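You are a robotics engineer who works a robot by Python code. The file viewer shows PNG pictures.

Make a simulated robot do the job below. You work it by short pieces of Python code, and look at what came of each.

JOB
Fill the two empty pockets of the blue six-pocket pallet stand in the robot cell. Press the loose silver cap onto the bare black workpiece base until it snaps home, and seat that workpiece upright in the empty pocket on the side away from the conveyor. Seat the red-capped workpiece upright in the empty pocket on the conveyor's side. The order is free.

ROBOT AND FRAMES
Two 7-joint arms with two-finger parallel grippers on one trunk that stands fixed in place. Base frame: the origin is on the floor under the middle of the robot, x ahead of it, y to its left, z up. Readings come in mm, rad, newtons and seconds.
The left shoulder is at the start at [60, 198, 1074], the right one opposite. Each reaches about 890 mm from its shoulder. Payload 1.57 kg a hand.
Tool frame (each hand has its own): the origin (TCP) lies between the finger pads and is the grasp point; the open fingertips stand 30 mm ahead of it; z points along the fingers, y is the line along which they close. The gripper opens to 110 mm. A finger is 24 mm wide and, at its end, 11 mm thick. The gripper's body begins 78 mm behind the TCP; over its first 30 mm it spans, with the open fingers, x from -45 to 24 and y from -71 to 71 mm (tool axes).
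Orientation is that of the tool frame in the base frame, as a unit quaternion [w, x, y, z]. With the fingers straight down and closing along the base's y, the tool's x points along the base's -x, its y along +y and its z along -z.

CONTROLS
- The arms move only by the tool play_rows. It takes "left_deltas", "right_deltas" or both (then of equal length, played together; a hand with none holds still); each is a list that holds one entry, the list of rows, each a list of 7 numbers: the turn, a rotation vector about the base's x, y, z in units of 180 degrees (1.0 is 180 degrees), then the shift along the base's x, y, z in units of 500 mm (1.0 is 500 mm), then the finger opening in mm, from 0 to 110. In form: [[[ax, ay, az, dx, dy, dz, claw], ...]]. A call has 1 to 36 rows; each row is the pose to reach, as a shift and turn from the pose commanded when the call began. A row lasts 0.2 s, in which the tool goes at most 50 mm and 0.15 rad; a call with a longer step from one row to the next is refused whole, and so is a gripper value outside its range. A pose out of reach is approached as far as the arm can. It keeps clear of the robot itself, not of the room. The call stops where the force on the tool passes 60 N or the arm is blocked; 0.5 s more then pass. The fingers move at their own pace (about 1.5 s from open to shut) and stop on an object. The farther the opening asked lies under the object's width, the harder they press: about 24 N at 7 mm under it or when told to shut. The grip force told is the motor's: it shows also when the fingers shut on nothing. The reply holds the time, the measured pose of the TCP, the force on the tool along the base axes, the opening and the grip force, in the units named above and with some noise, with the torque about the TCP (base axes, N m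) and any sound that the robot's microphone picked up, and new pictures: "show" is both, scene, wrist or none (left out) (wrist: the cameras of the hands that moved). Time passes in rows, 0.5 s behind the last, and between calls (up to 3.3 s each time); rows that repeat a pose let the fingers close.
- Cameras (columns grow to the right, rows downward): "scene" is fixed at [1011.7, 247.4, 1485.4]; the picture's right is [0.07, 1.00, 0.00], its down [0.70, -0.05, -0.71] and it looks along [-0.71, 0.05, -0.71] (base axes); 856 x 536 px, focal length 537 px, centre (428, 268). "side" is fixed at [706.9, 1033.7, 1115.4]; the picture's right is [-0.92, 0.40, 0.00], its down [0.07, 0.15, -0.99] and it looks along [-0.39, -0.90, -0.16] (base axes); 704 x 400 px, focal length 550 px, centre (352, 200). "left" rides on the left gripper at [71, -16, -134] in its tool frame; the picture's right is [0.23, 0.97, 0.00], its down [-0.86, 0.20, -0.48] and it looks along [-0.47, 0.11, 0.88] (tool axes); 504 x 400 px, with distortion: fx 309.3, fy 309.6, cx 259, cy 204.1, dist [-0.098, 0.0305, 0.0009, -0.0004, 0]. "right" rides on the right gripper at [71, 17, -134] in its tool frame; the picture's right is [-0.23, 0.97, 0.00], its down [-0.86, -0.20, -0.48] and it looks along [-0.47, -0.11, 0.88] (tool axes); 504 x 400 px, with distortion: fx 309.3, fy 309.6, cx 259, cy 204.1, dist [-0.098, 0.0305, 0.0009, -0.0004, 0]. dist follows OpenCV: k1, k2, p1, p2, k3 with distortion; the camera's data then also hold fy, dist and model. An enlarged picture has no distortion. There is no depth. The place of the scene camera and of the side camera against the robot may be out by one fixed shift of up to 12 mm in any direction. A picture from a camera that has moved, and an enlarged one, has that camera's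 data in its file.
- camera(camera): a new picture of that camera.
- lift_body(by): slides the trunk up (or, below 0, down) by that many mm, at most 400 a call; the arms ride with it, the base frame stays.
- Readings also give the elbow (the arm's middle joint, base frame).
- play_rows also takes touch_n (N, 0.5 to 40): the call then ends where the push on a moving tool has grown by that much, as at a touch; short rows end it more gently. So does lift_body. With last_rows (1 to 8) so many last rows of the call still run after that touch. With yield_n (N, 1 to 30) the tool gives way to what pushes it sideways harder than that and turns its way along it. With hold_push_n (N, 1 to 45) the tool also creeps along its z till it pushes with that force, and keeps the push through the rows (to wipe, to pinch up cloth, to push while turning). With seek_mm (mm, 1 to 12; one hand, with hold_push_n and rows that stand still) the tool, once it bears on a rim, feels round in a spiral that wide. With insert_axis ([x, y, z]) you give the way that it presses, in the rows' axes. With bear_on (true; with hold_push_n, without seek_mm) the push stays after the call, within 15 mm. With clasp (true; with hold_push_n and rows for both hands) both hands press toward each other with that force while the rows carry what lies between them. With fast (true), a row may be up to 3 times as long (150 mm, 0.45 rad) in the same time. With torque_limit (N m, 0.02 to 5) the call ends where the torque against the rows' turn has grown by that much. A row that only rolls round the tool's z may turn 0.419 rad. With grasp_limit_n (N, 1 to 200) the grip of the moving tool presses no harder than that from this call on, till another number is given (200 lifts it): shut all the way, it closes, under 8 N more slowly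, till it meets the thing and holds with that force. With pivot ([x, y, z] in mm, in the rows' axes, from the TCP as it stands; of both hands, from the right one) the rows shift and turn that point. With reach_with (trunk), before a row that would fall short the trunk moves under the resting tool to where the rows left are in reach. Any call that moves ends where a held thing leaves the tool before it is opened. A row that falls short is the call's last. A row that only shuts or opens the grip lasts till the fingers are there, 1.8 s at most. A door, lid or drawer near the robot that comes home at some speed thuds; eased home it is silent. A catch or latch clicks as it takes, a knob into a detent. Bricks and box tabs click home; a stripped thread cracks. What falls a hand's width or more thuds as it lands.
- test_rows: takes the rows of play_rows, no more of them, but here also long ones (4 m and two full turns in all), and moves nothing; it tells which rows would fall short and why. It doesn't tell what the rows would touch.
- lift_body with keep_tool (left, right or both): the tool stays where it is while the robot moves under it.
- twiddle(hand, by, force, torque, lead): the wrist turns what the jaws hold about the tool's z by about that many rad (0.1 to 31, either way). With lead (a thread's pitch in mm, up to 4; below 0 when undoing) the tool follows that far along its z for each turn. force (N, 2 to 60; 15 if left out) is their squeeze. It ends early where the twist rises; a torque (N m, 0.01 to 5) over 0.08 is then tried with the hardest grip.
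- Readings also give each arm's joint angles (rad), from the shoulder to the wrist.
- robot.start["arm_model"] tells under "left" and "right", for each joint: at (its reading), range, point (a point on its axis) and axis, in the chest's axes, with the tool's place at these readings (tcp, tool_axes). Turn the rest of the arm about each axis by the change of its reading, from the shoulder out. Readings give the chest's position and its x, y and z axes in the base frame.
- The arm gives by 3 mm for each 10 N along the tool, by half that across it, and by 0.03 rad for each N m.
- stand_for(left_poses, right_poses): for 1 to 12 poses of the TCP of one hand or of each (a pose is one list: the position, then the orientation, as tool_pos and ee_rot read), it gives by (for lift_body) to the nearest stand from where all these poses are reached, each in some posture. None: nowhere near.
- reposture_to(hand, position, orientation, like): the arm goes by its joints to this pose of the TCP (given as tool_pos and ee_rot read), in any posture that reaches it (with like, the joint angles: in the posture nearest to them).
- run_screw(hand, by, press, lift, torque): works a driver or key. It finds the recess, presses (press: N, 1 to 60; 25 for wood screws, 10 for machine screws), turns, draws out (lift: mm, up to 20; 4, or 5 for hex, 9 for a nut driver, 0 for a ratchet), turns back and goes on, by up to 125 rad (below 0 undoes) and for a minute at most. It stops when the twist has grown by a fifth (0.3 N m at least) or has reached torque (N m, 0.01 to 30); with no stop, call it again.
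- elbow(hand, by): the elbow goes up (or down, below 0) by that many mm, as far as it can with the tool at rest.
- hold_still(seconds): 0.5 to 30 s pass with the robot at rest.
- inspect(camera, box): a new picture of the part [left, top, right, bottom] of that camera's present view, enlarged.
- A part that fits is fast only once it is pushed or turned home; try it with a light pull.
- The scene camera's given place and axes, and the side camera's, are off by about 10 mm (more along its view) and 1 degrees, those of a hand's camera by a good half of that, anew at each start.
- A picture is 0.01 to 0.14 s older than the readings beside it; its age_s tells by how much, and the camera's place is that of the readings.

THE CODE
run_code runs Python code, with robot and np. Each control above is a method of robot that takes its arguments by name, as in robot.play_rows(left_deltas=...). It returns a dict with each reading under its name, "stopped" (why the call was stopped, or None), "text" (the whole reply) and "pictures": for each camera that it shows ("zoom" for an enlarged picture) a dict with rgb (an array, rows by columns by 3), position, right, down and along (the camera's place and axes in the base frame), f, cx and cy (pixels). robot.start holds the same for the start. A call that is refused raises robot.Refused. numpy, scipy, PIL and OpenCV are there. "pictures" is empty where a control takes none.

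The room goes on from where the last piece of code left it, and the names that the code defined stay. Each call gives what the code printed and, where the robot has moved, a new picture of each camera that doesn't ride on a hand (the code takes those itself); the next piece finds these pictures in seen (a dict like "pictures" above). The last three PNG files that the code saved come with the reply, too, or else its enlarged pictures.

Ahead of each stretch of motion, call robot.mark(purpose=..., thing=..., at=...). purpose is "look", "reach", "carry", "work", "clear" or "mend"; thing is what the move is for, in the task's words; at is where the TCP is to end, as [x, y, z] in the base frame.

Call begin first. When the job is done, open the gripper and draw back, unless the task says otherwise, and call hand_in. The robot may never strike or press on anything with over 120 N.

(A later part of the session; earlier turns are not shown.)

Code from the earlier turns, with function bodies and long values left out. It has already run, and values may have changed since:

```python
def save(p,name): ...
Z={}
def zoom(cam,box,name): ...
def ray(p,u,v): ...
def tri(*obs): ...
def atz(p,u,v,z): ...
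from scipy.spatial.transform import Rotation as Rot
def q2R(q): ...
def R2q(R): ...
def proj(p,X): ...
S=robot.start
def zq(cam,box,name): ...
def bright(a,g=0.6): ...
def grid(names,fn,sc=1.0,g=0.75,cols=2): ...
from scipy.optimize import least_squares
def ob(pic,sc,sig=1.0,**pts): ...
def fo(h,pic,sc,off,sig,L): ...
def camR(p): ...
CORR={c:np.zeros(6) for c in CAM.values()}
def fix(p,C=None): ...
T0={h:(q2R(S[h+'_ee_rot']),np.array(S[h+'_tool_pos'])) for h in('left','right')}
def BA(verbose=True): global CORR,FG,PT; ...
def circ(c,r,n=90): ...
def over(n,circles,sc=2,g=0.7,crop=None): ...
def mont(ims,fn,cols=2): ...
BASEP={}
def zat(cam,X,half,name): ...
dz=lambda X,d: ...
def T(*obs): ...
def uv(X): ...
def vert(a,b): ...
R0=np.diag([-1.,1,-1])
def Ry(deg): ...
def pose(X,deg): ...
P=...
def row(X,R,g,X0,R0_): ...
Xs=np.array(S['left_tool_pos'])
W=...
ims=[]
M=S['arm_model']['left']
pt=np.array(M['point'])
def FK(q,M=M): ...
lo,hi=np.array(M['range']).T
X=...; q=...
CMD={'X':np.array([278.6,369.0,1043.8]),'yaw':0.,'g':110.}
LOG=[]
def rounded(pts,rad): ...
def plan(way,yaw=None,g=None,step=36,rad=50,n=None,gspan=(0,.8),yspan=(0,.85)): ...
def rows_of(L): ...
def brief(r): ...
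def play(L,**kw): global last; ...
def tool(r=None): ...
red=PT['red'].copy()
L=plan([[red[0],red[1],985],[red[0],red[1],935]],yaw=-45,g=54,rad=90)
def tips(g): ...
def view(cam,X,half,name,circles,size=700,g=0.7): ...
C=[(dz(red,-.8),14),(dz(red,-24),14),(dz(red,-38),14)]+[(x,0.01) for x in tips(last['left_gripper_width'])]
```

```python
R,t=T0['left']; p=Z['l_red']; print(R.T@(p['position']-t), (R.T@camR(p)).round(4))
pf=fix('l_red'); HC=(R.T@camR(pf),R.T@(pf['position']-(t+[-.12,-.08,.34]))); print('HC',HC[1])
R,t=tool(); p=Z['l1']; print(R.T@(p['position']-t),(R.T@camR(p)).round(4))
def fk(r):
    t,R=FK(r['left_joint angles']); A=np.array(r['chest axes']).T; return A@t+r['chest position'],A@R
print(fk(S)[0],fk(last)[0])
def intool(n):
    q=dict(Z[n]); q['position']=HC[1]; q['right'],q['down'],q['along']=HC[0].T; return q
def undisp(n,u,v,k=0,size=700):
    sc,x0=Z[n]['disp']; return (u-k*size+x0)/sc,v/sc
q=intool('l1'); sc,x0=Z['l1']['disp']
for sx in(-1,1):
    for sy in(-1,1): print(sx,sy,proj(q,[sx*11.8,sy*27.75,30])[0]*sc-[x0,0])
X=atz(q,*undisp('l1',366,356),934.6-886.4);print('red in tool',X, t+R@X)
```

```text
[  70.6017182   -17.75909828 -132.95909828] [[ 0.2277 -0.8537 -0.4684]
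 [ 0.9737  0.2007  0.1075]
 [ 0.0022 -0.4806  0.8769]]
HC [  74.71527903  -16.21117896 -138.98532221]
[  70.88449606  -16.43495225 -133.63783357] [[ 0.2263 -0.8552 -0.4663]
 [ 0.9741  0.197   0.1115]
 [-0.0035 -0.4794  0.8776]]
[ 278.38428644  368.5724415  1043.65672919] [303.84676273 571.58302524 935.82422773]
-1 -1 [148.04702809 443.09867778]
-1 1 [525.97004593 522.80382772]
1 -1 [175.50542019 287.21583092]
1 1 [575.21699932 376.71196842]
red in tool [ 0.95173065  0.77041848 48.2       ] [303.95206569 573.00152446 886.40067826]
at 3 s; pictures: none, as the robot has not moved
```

```python
CMD['X']=np.array([304.1,571.8,935.])
G=np.array([304.0,573.1,890.])
L=plan([G],g=44,n=5)+[(G,-45,18.)]*2
play(L)
cnt=[1]
def handpic(n,r=None):
    R,t=tool(r); q=dict(Z[n]); q['position']=t+R@HC[1]; q['right'],q['down'],q['along']=(R@HC[0]).T; q['cam']='none'; Z[n]=q
CORR['none']=np.zeros(6)
def view(cam,X,half,name,circles,size=660,g=0.7):
    zat(cam,X,half,name)
    if cam=='left': handpic(name)
    im=over(name,circles,sc=size/Z[name]['rgb'].shape[0],g=g)
    x0=im.width//2-size//2; Z[name]['disp']=(size/Z[name]['rgb'].shape[0],x0)
    return im.crop((x0,0,x0+size,size))
def undisp(n,u,v):
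    sc,x0=Z[n]['disp']; return (u%660+x0)/sc,v/sc
def look(X,C,hl=70,hs=30,hd=30,g=0.7):
    cnt[0]+=1;k=cnt[0]
    mont([view('left',X,hl,f'l{k}',C,g=g),view('scene',X,hs,f's{k}',C,g=g),view('side',X,hd,f'd{k}',C,g=g)],f'look{k}.png',3); print('look',k)
def wp(top): return [(dz(top,-.8),14),(dz(top,-24),14),(dz(top,-38),14)]
look(dz(red,-15),wp(red)+[(x,0.01) for x in tips(last['left_gripper_width'])])
```

```text
time: 5.4
left_tool_pos: [302.0, 572.2, 891.5]
left_ee_rot: [0.002, 0.381, 0.924, -0.001]
left_wrist_force: [1.1, 0.3, -0.9]
left_mean force: [0.03, 0.02, 0.35]
left_wrist_torque: [-0.04, -0.03, 0.02]
left_gripper_width: 26.9
left_grasp_force: 22.2
left_joint angles: [0.744, 0.182, -0.22, 1.834, -0.209, 0.853, -1.62]
left_elbow: [120.6, 361.8, 1325.4]
left joints allow a turn about the tool's z of: [1.396, -5.585]
chest position: [0.2, 0.3, 1073.1]
stopped: None cmd [304.  573.1 890. ]
look 2
at 5 s; pictures: scene, side, look2.png
```

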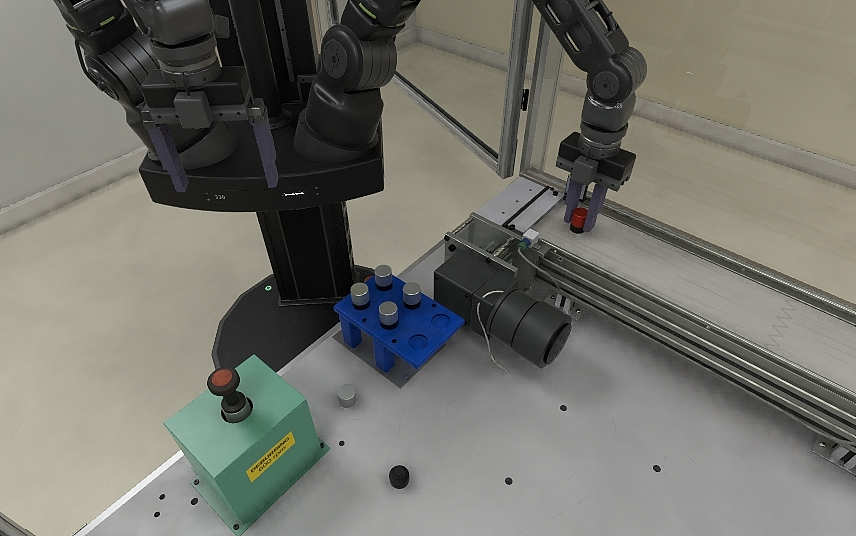

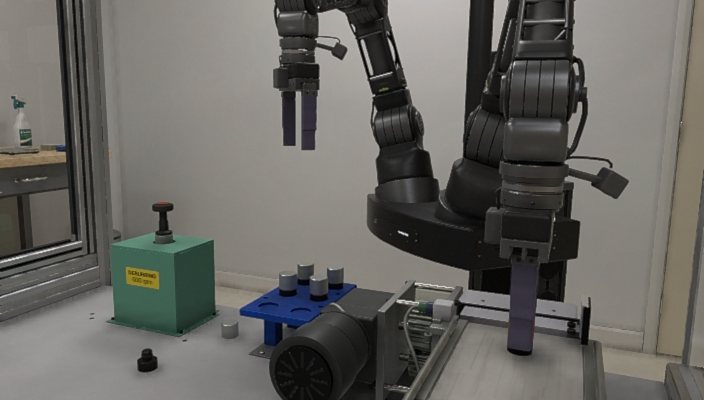

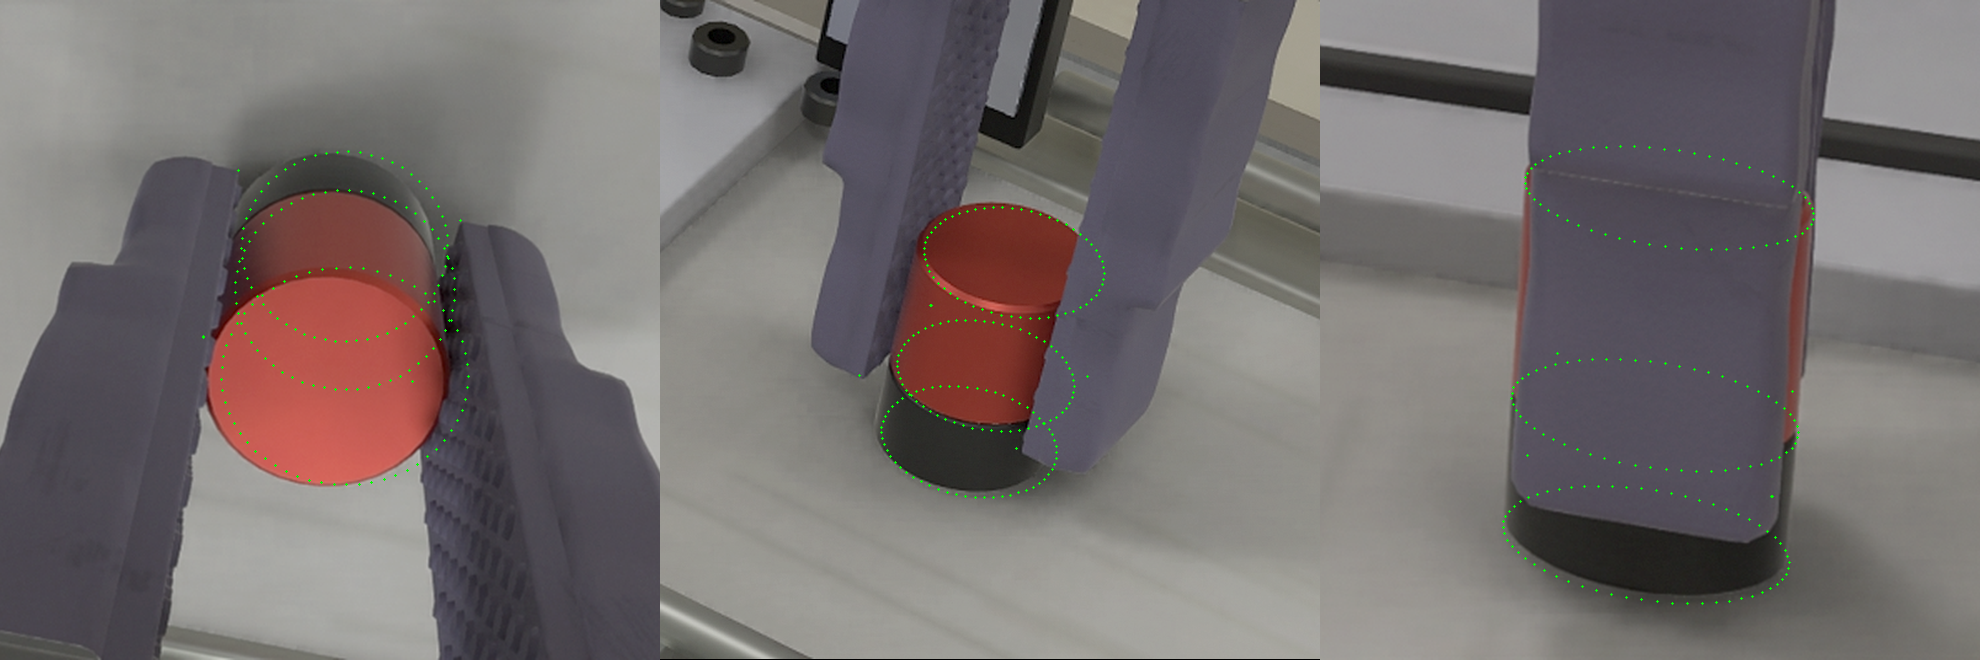

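```python
CMD['X']=np.array([303.4,572.4,890.6])
pB=PT['pB'].copy();pA=PT['pA'].copy()
L=plan([[303.4,572.4,950],[pB[0],pB[1],945],[pB[0],pB[1],872.5]],rad=[42,50])
print(len(L),robot.test_rows(left_deltas=rows_of(L))['text'])
robot.mark(purpose='carry',thing='red-capped workpiece',at=[float(pB[0]),float(pB[1]),864.])
play(L)
print(fk(last)[0])
top=np.array([pB[0],pB[1],869.])
look(dz(pB,12),wp(top)+[(pB,15.25)])
```

```text
18 every row is in reach
time: 9.5
left_tool_pos: [477.4, 309.1, 872.5]
left_ee_rot: [0.001, 0.381, 0.924, -0.002]
left_wrist_force: [-0.6, 0.9, -0.3]
left_wrist_torque: [0.02, -0.02, 0.0]
left_gripper_width: 26.9
left_grasp_force: 22.5
left_joint angles: [0.297, 0.386, 0.098, 1.904, -0.511, 0.843, -0.646]
left_elbow: [202.9, 327.7, 1312.5]
left joints allow a turn about the tool's z of: [2.618, -4.712]
chest position: [0.7, -0.2, 1073.0]
stopped: None cmd [476.9 308.5 872.5]
[476.16385742 307.86086295 873.06033516]
look 3
at 9 s; pictures: scene, side, look3.png
```

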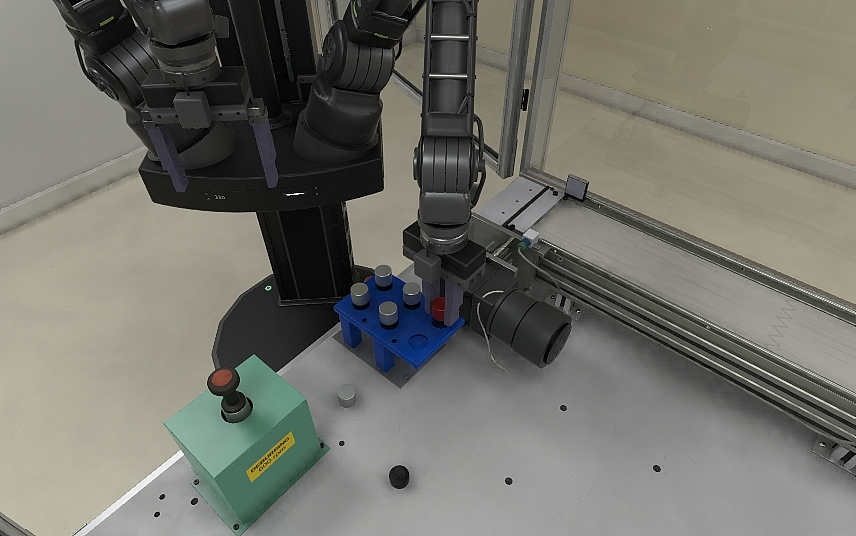

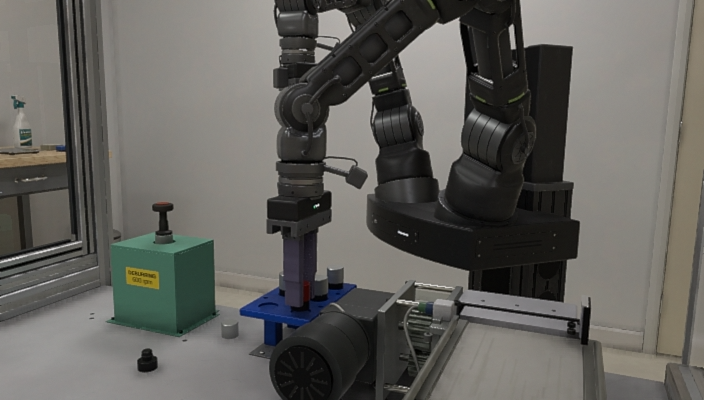

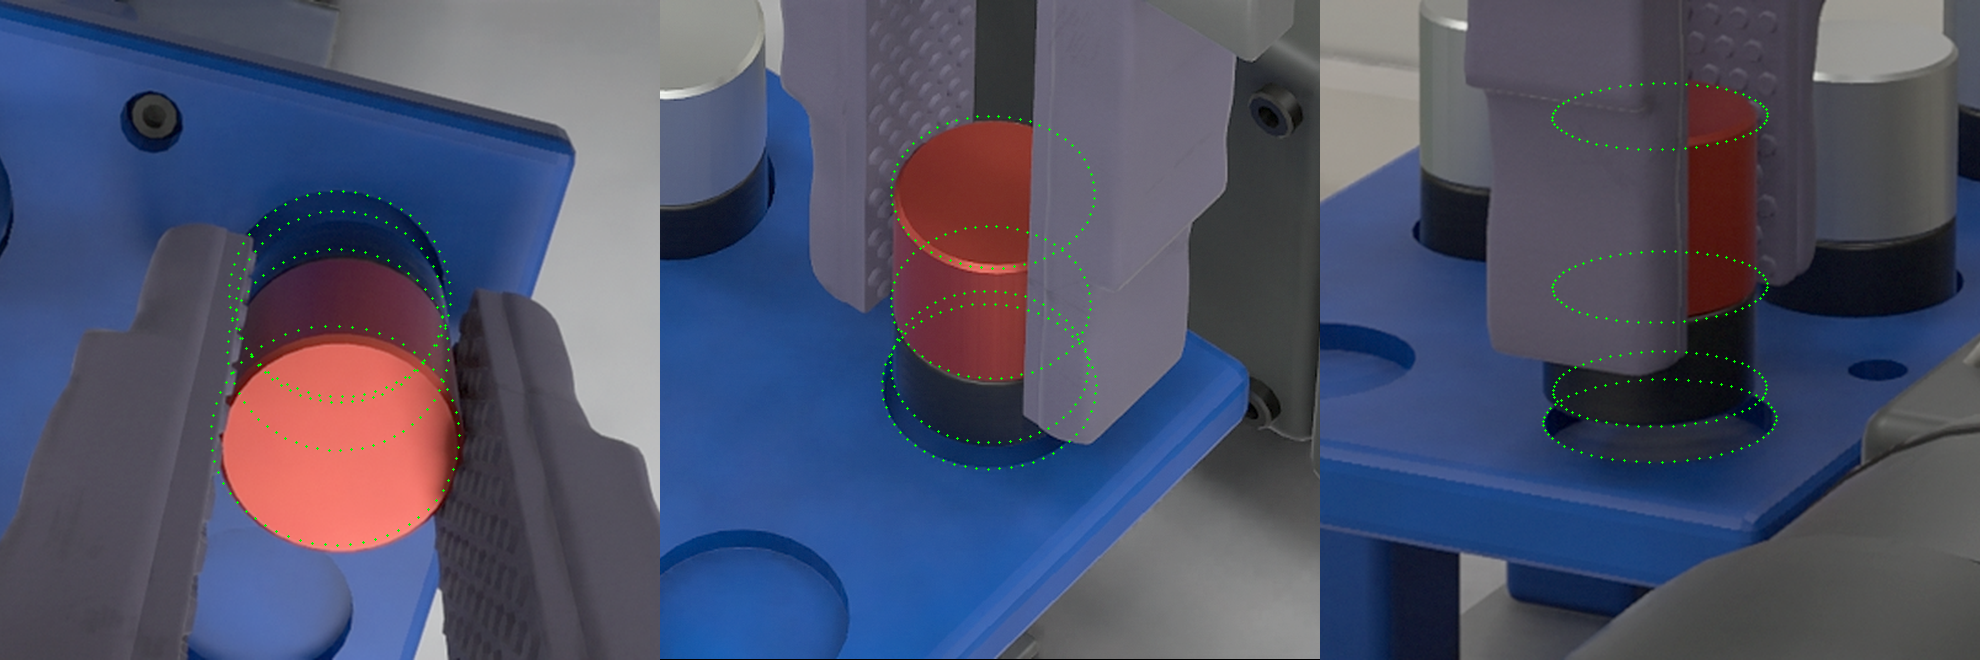

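```python
x,y=pB[0]-1.4,pB[1]-0.1
L=[(np.array([x,y,z]),-45,18.) for z in(871.5,870,868.3,866.6,865.2,864.2,863.5,863)]
play(L,touch_n=4)
print(fk(last)[0])
top=np.array([pB[0],pB[1],860.7])
look(dz(pB,12),wp(top)+[(pB,15.25)])
```

```text
time: 11.3
left_tool_pos: [475.6, 308.8, 864.5]
left_ee_rot: [0.002, 0.381, 0.924, -0.001]
left_wrist_force: [0.0, 0.7, 2.9]
left_wrist_torque: [0.02, -0.02, 0.0]
left_gripper_width: 26.9
left_grasp_force: 22.4
left_joint angles: [0.295, 0.4, 0.091, 1.916, -0.522, 0.819, -0.637]
left_elbow: [207.2, 329.9, 1314.4]
left joints allow a turn about the tool's z of: [2.618, -4.712]
chest position: [1.6, -0.0, 1073.7]
stopped: None cmd [475.5 308.4 863. ]
[475.23548245 306.31304732 864.6093514 ]
look 4
at 11 s; pictures: scene, side, look4.png
```

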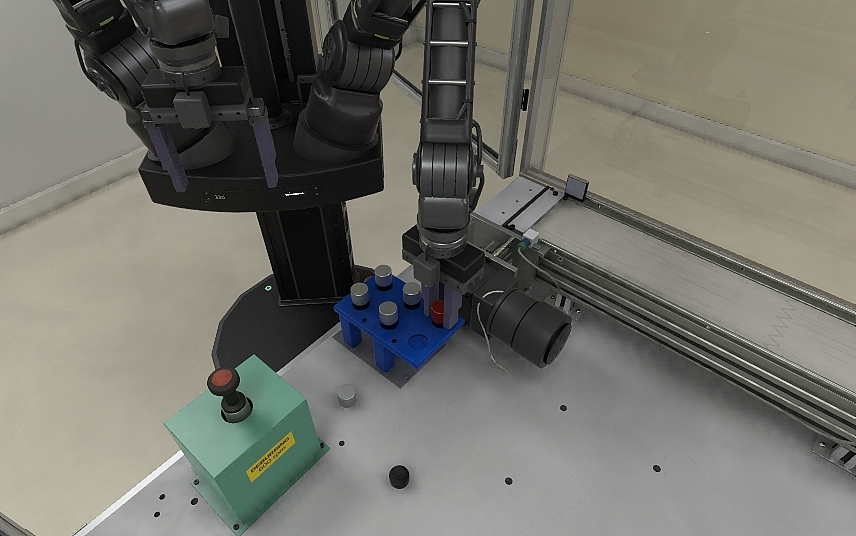

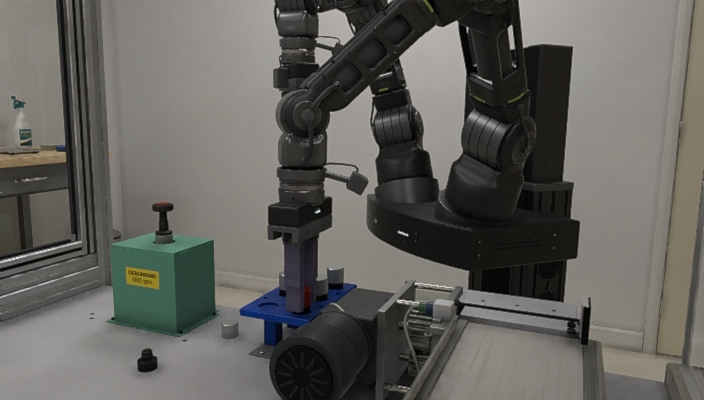

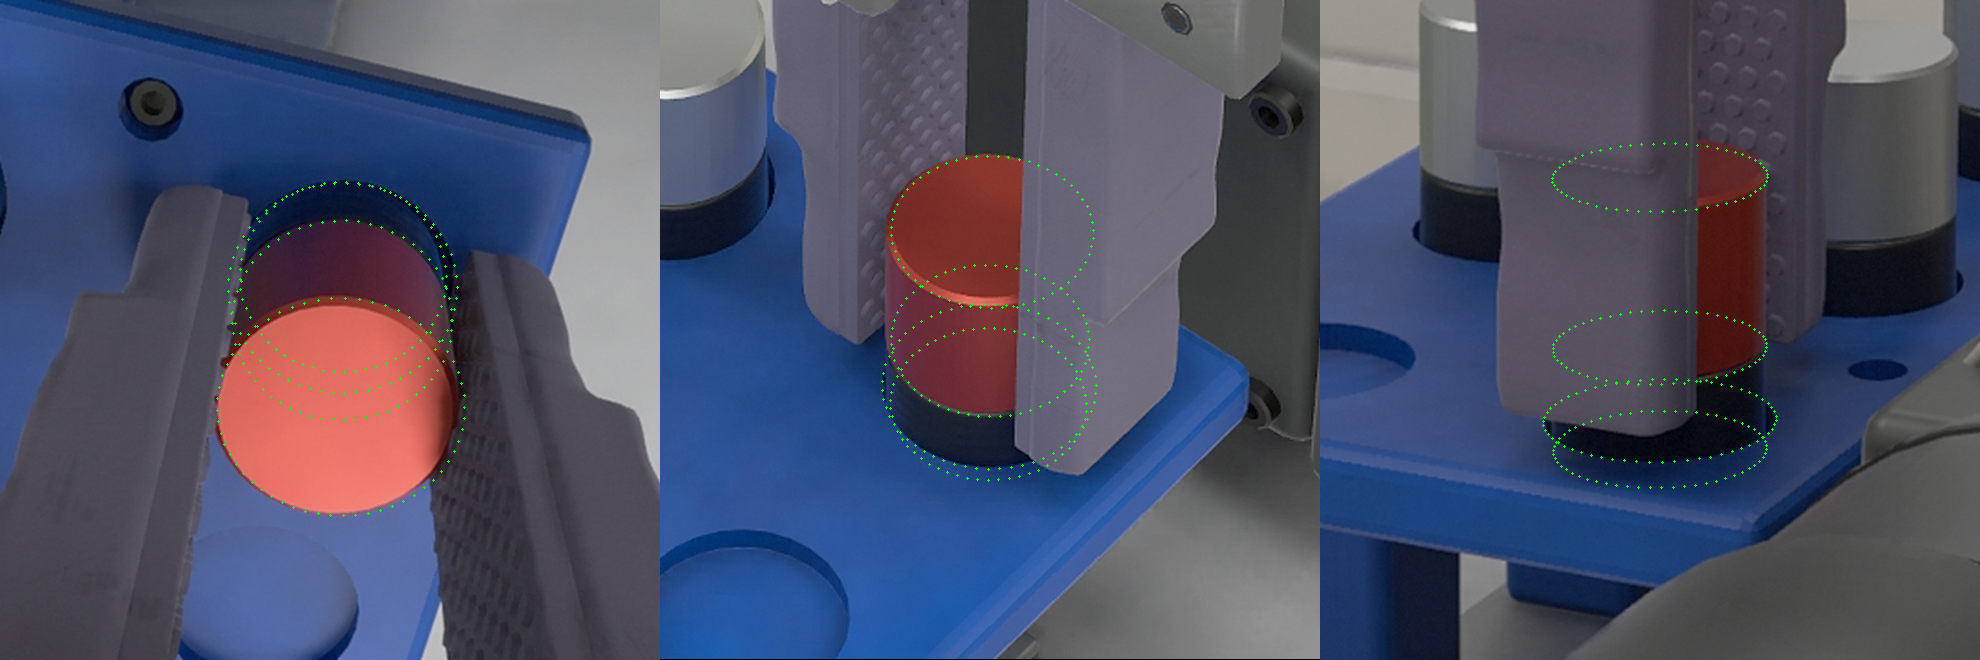

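```python
cap=PT['cap'].copy()
X=CMD['X'].copy()
robot.mark(purpose='clear',thing='red-capped workpiece',at=[float(X[0]),float(X[1]),864.])
play([(X+[0,0,0],-45,42.)])
L=plan([[X[0],X[1],922],[cap[0],cap[1],915],[cap[0],cap[1],806]],g=50,rad=[28,50],gspan=(.4,.8))
for a in L: print(uv(a[0]),a[0][2].round(0),end='; ')
t=robot.test_rows(left_deltas=rows_of(L))['text'];print(len(L),t)
if t.startswith('every'):
    robot.mark(purpose='reach',thing='loose silver cap',at=[float(cap[0]),float(cap[1]),774.])
    play(L)
    print(fk(last)[0])
    def cp(top): return [(dz(top,-.8),14),(dz(top,-24),14)]
    look(cap,cp(cap)+[(x,0.01) for x in tips(last['left_gripper_width'])],hl=80,hs=36,hd=36)
```

```text
time: 12.1
left_tool_pos: [474.7, 309.4, 863.3]
left_ee_rot: [0.002, 0.381, 0.924, -0.001]
left_wrist_force: [0.4, 0.5, 0.3]
left_mean force: [0.32, 0.25, 1.21]
left_wrist_torque: [0.01, -0.02, 0.0]
left_gripper_width: 42.1
left_grasp_force: 0.0
left_joint angles: [0.297, 0.398, 0.089, 1.922, -0.524, 0.815, -0.635]
left_elbow: [207.2, 329.9, 1314.4]
left joints allow a turn about the tool's z of: [2.618, -4.712]
chest position: [1.7, 0.1, 1073.6]
stopped: None cmd [475.5 308.4 863. ]
[554.3 118.2] 868.0; [554.3 118.2] 883.0; [553.9 119.5] 905.0; [547.4 139.1] 921.0; [537.2 169.7] 920.0; [526.2 202.7] 918.0; [515.  236.5] 917.0; [504.9 266.8] 905.0; [500.7 279.5] 876.0; [500.5 280.2] 848.0; [500.5 280.2] 826.0; [500.5 280.2] 811.0; [500.5 280.2] 806.0; 13 every row is in reach
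time: 15.3
left_tool_pos: [551.9, 157.1, 807.4]
left_ee_rot: [0.0, 0.383, 0.924, 0.0]
left_wrist_force: [0.2, 0.0, -1.2]
left_wrist_torque: [-0.01, 0.02, 0.0]
left_gripper_width: 49.0
left_grasp_force: 0.0
left_joint angles: [0.017, 0.789, 0.106, 1.635, -0.592, 0.833, -0.298]
left_elbow: [304.2, 264.5, 1253.2]
left joints allow a turn about the tool's z of: [2.967, -4.014]
chest position: [2.0, -0.4, 1073.6]
stopped: None cmd [552.  155.7 806. ]
[552.09892341 156.15919048 807.29346016]
look 5
at 15 s; pictures: scene, side, look5.png
```

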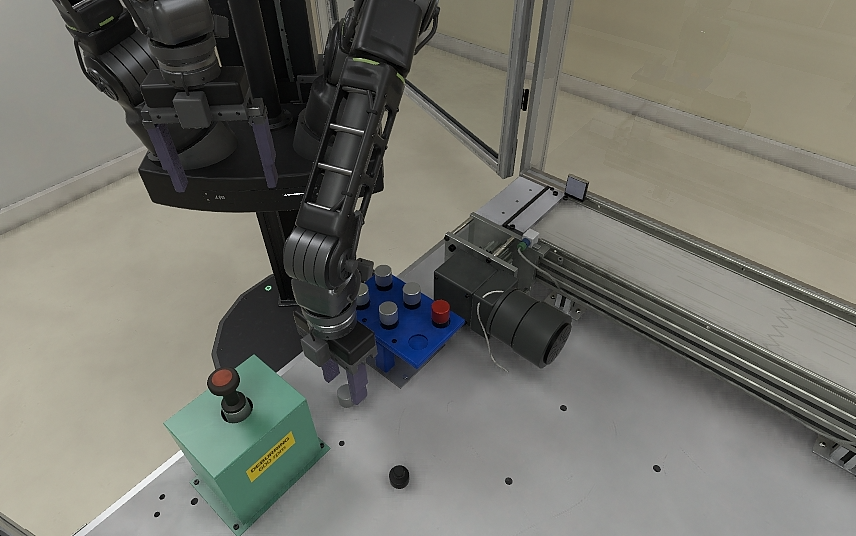

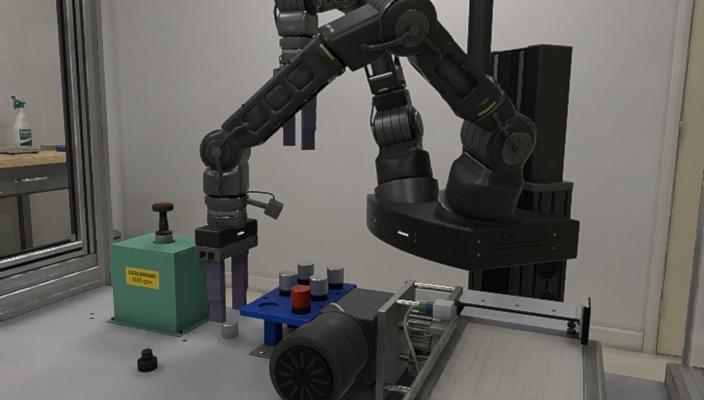

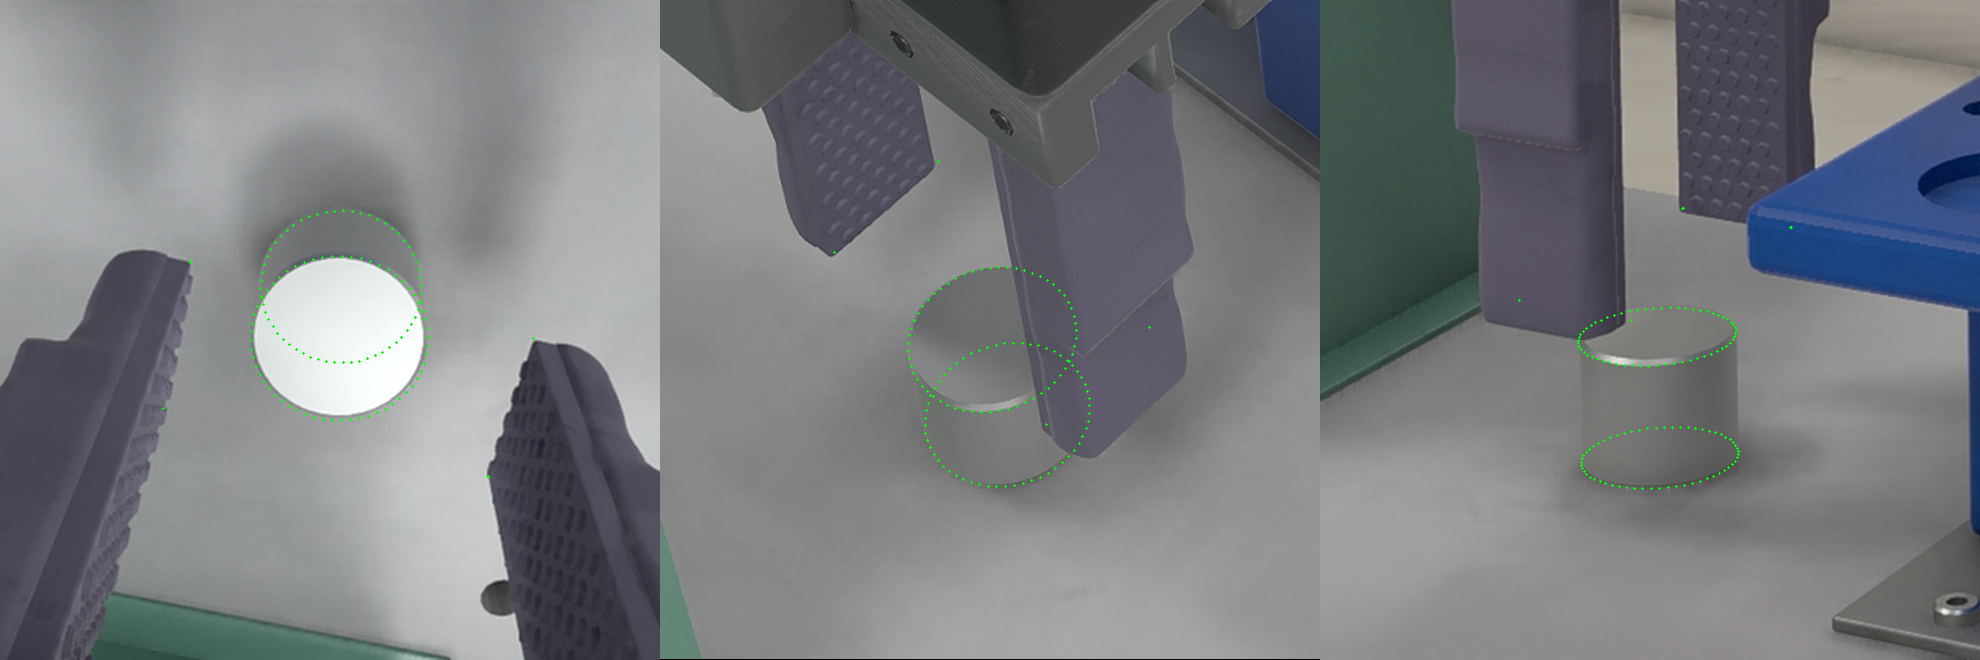

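```python
CMD['X']=np.array([552.3,156.6,806.9])
G=np.array([cap[0],cap[1],773.6])
play(plan([G],g=42,n=4)+[(G,-45,0.)])
print(fk(last)[0])
look(dz(cap,-10),cp(cap)+[(x,0.01) for x in tips(last['left_gripper_width'])])
```

```text
time: 17.6
left_tool_pos: [551.3, 156.7, 773.3]
left_ee_rot: [0.003, 0.384, 0.924, -0.001]
left_wrist_force: [0.0, 0.1, 0.9]
left_wrist_torque: [0.0, 0.04, 0.01]
left_gripper_width: 26.9
left_grasp_force: 23.8
left_joint angles: [0.023, 0.853, 0.084, 1.632, -0.614, 0.764, -0.284]
left_elbow: [315.2, 260.3, 1234.6]
left joints allow a turn about the tool's z of: [2.967, -3.84]
chest position: [2.0, -0.4, 1073.6]
stopped: None cmd [552.  155.7 773.6]
[550.81021077 154.84314974 774.23858617]
look 6
at 18 s; pictures: scene, side, look6.png
```

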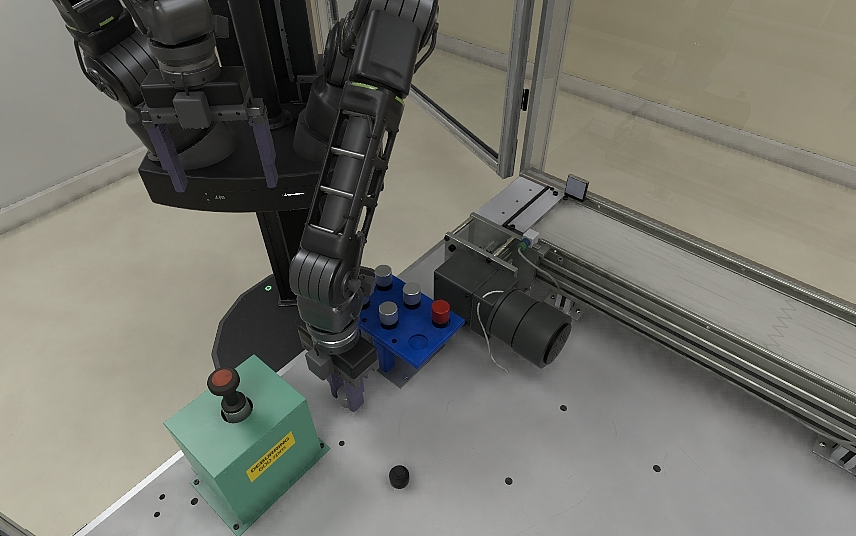

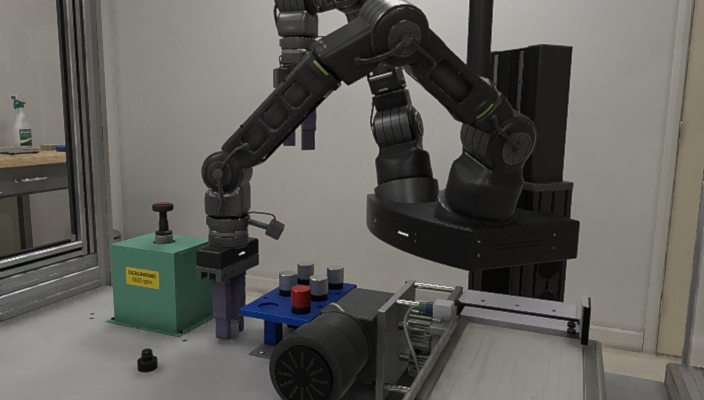

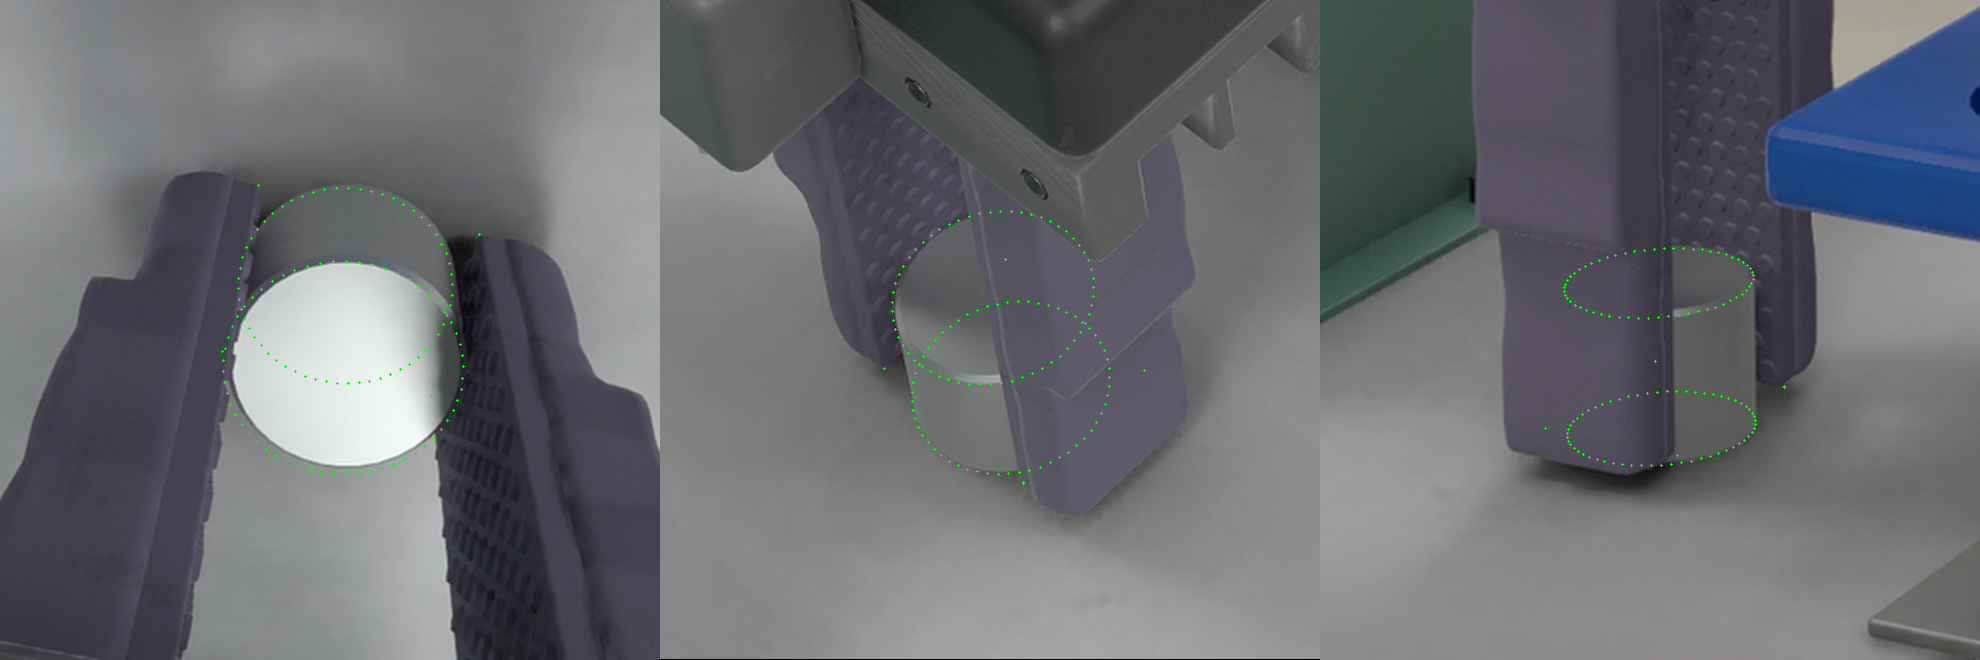

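```python
base=PT['base'].copy()
X=CMD['X'].copy()
L=plan([[X[0],X[1],822],[base[0],base[1],824],[base[0],base[1],805.5]],rad=[36,18],step=30)
t=robot.test_rows(left_deltas=rows_of(L))['text'];print(len(L),t)
if t.startswith('every'):
    robot.mark(purpose='carry',thing='loose silver cap',at=[float(base[0]),float(base[1]),805.5])
    play(L)
    print(fk(last)[0])
    def bs(top): return [(top,6.5),(dz(top,-14),14),(dz(top,-28),14)]
    look(dz(base,0),cp(dz(base,28))+bs(base))
```

```text
10 every row is in reach
time: 20.0
left_tool_pos: [682.8, 231.0, 804.3]
left_ee_rot: [-0.001, 0.384, 0.923, -0.001]
left_wrist_force: [-0.9, -0.6, -0.5]
left_wrist_torque: [0.0, 0.01, 0.04]
left_gripper_width: 26.9
left_grasp_force: 24.1
left_joint angles: [0.115, 1.194, 0.138, 0.768, -0.511, 1.208, -0.661]
left_elbow: [357.5, 252.6, 1139.2]
left joints allow a turn about the tool's z of: [2.443, -3.84]
chest position: [2.4, 0.9, 1074.6]
stopped: None cmd [685.  230.7 805.5]
[682.89048435 229.64148633 806.01795869]
look 7
at 20 s; pictures: scene, side, look7.png
```

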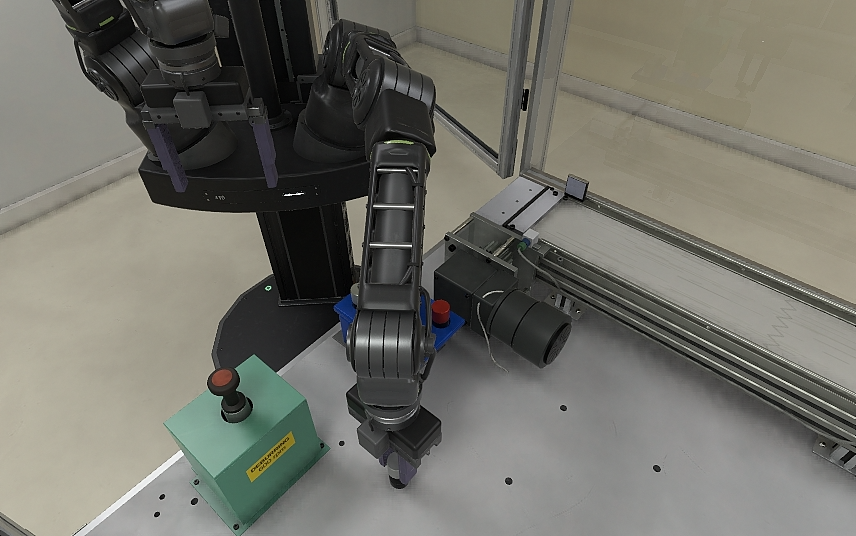

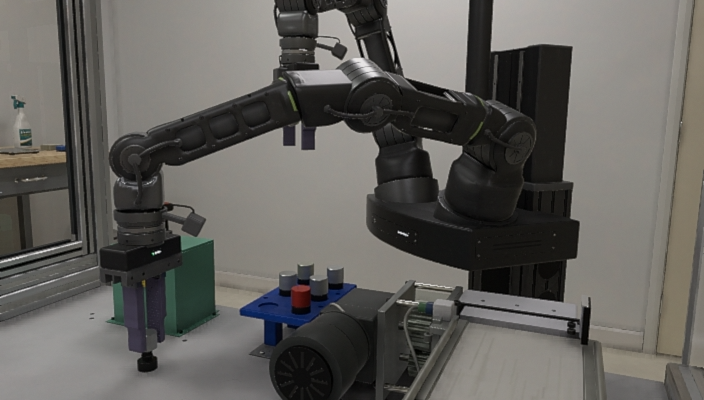

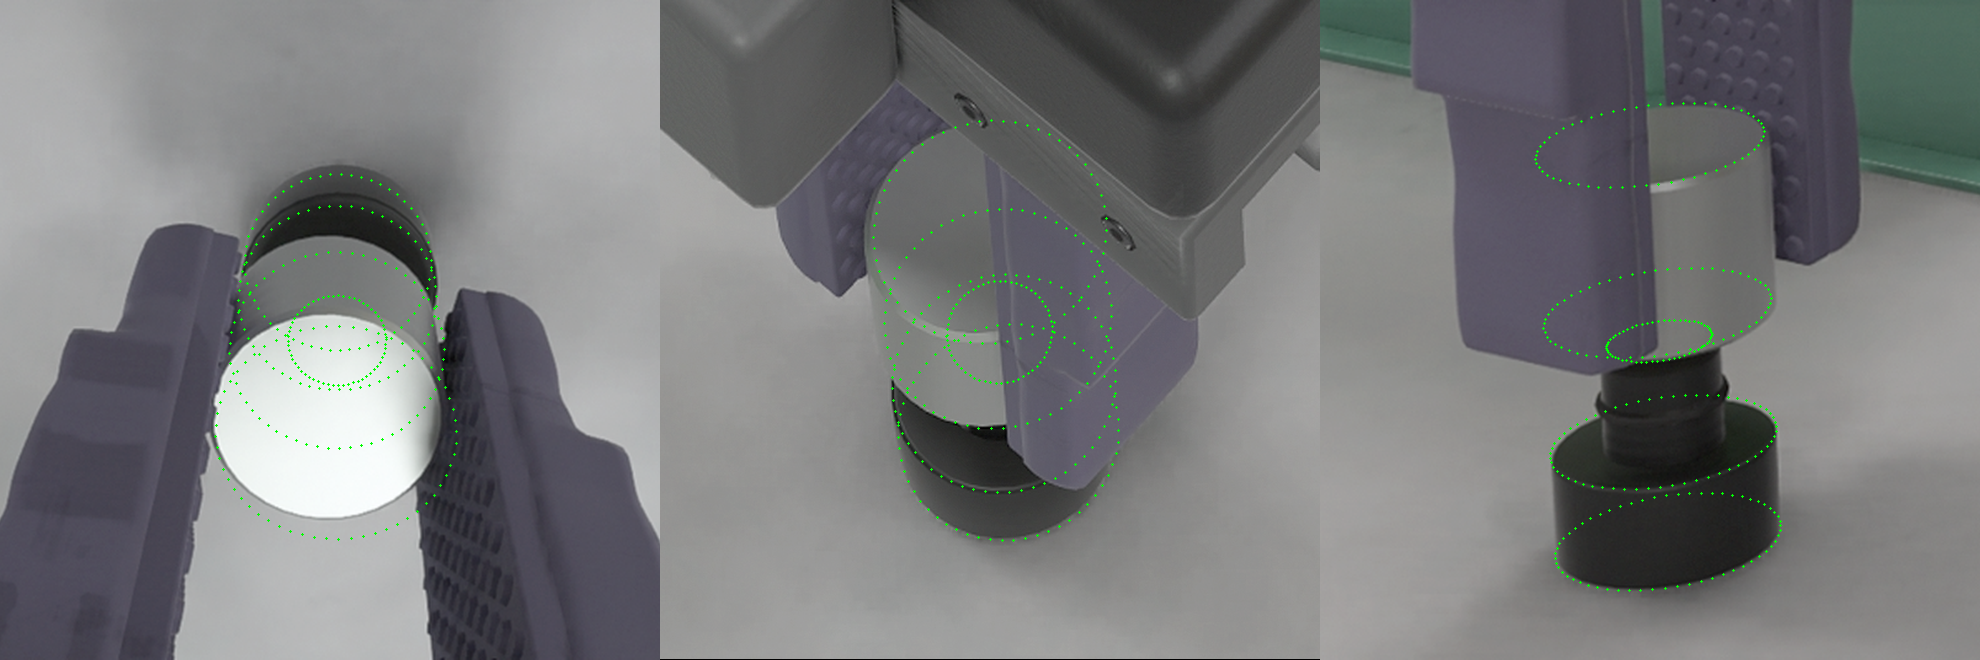

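```python
off=np.array([-0.55,-0.9,0.])
def big(n,C,X,half=170,sc=3,g=0.7):
    im=over(n,C,sc=sc,g=g); u,v=proj(fix(n),X)[0]*sc; h=half*3
    return im.crop((int(u-h),int(v-h),int(u+h),int(v+h)))
C=cp(dz(base,28)+off)+bs(base)[1:]
mont([big('s7',C,base,sc=2.8),big('d7',C,base,sc=3.3)],'m7.png',2)
# hand camera, in the tool frame
q=intool('l7')
for nm,(u,v),z in[('cap top',(326.5,417),9.6)]:
    print(nm,atz(q,*undisp('l7',u,v),z))
```

```text
cap top [ 0.21934982 -0.20545857  9.6       ]
at 20 s; pictures: none, as the robot has not moved
```

View /workdir/runs/start0/m7.png

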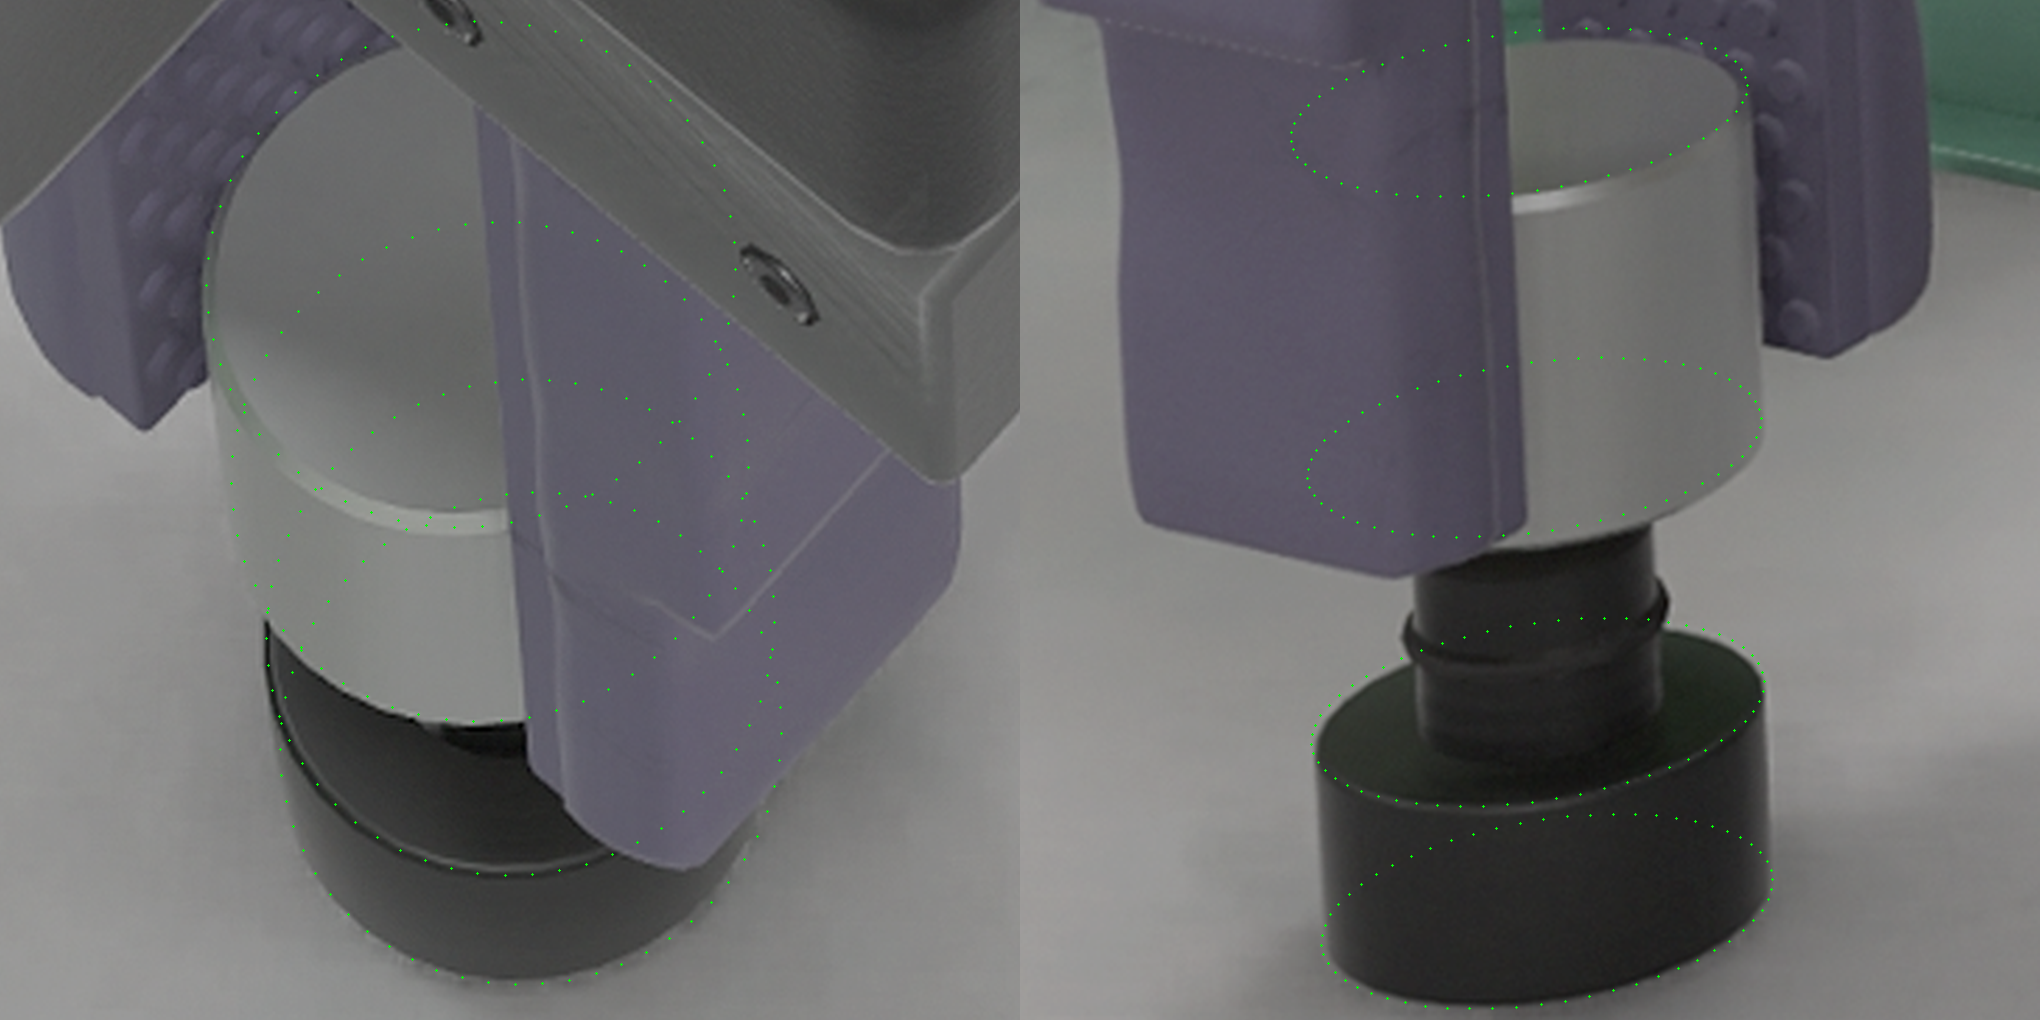

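```python
x,y=CMD['X'][0]+0.65,CMD['X'][1]+0.95
L=[(np.array([x,y,z]),-45,0.) for z in(805,804,802.5,800.5,798.5,796.5,794.5,793,791.5,790,789,788)]
robot.mark(purpose='work',thing='silver cap onto the black workpiece base',at=[float(x),float(y),788.5])
play(L,touch_n=7)
print(fk(last)[0])
look(dz(base,-5),cp(dz(base,10))+bs(base)[1:])
```

```text
time: 22.7
left_tool_pos: [685.7, 230.5, 793.2]
left_ee_rot: [-0.001, 0.384, 0.923, -0.001]
left_wrist_force: [-0.3, 0.5, 0.6]
left_wrist_torque: [0.03, -0.01, 0.0]
left_gripper_width: 26.9
left_grasp_force: 24.0
left_joint angles: [0.119, 1.222, 0.134, 0.744, -0.511, 1.201, -0.667]
left_elbow: [363.2, 250.0, 1128.8]
left joints allow a turn about the tool's z of: [2.443, -3.84]
chest position: [2.3, 0.9, 1074.5]
stopped in row 11 (left hand): the force on the tool changed by as much as was asked; the commanded pose now lies on the row's line, as far along as the tool got
stopped: stopped in row 11 (left hand): the force on the tool changed by as much as was asked; the commanded pose now lies on the row's line, as far along as the tool got cmd [685.7 230.5 793.2]
[684.26417007 230.79706926 795.23032362]
look 8
at 23 s; pictures: scene, side, look8.png
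```

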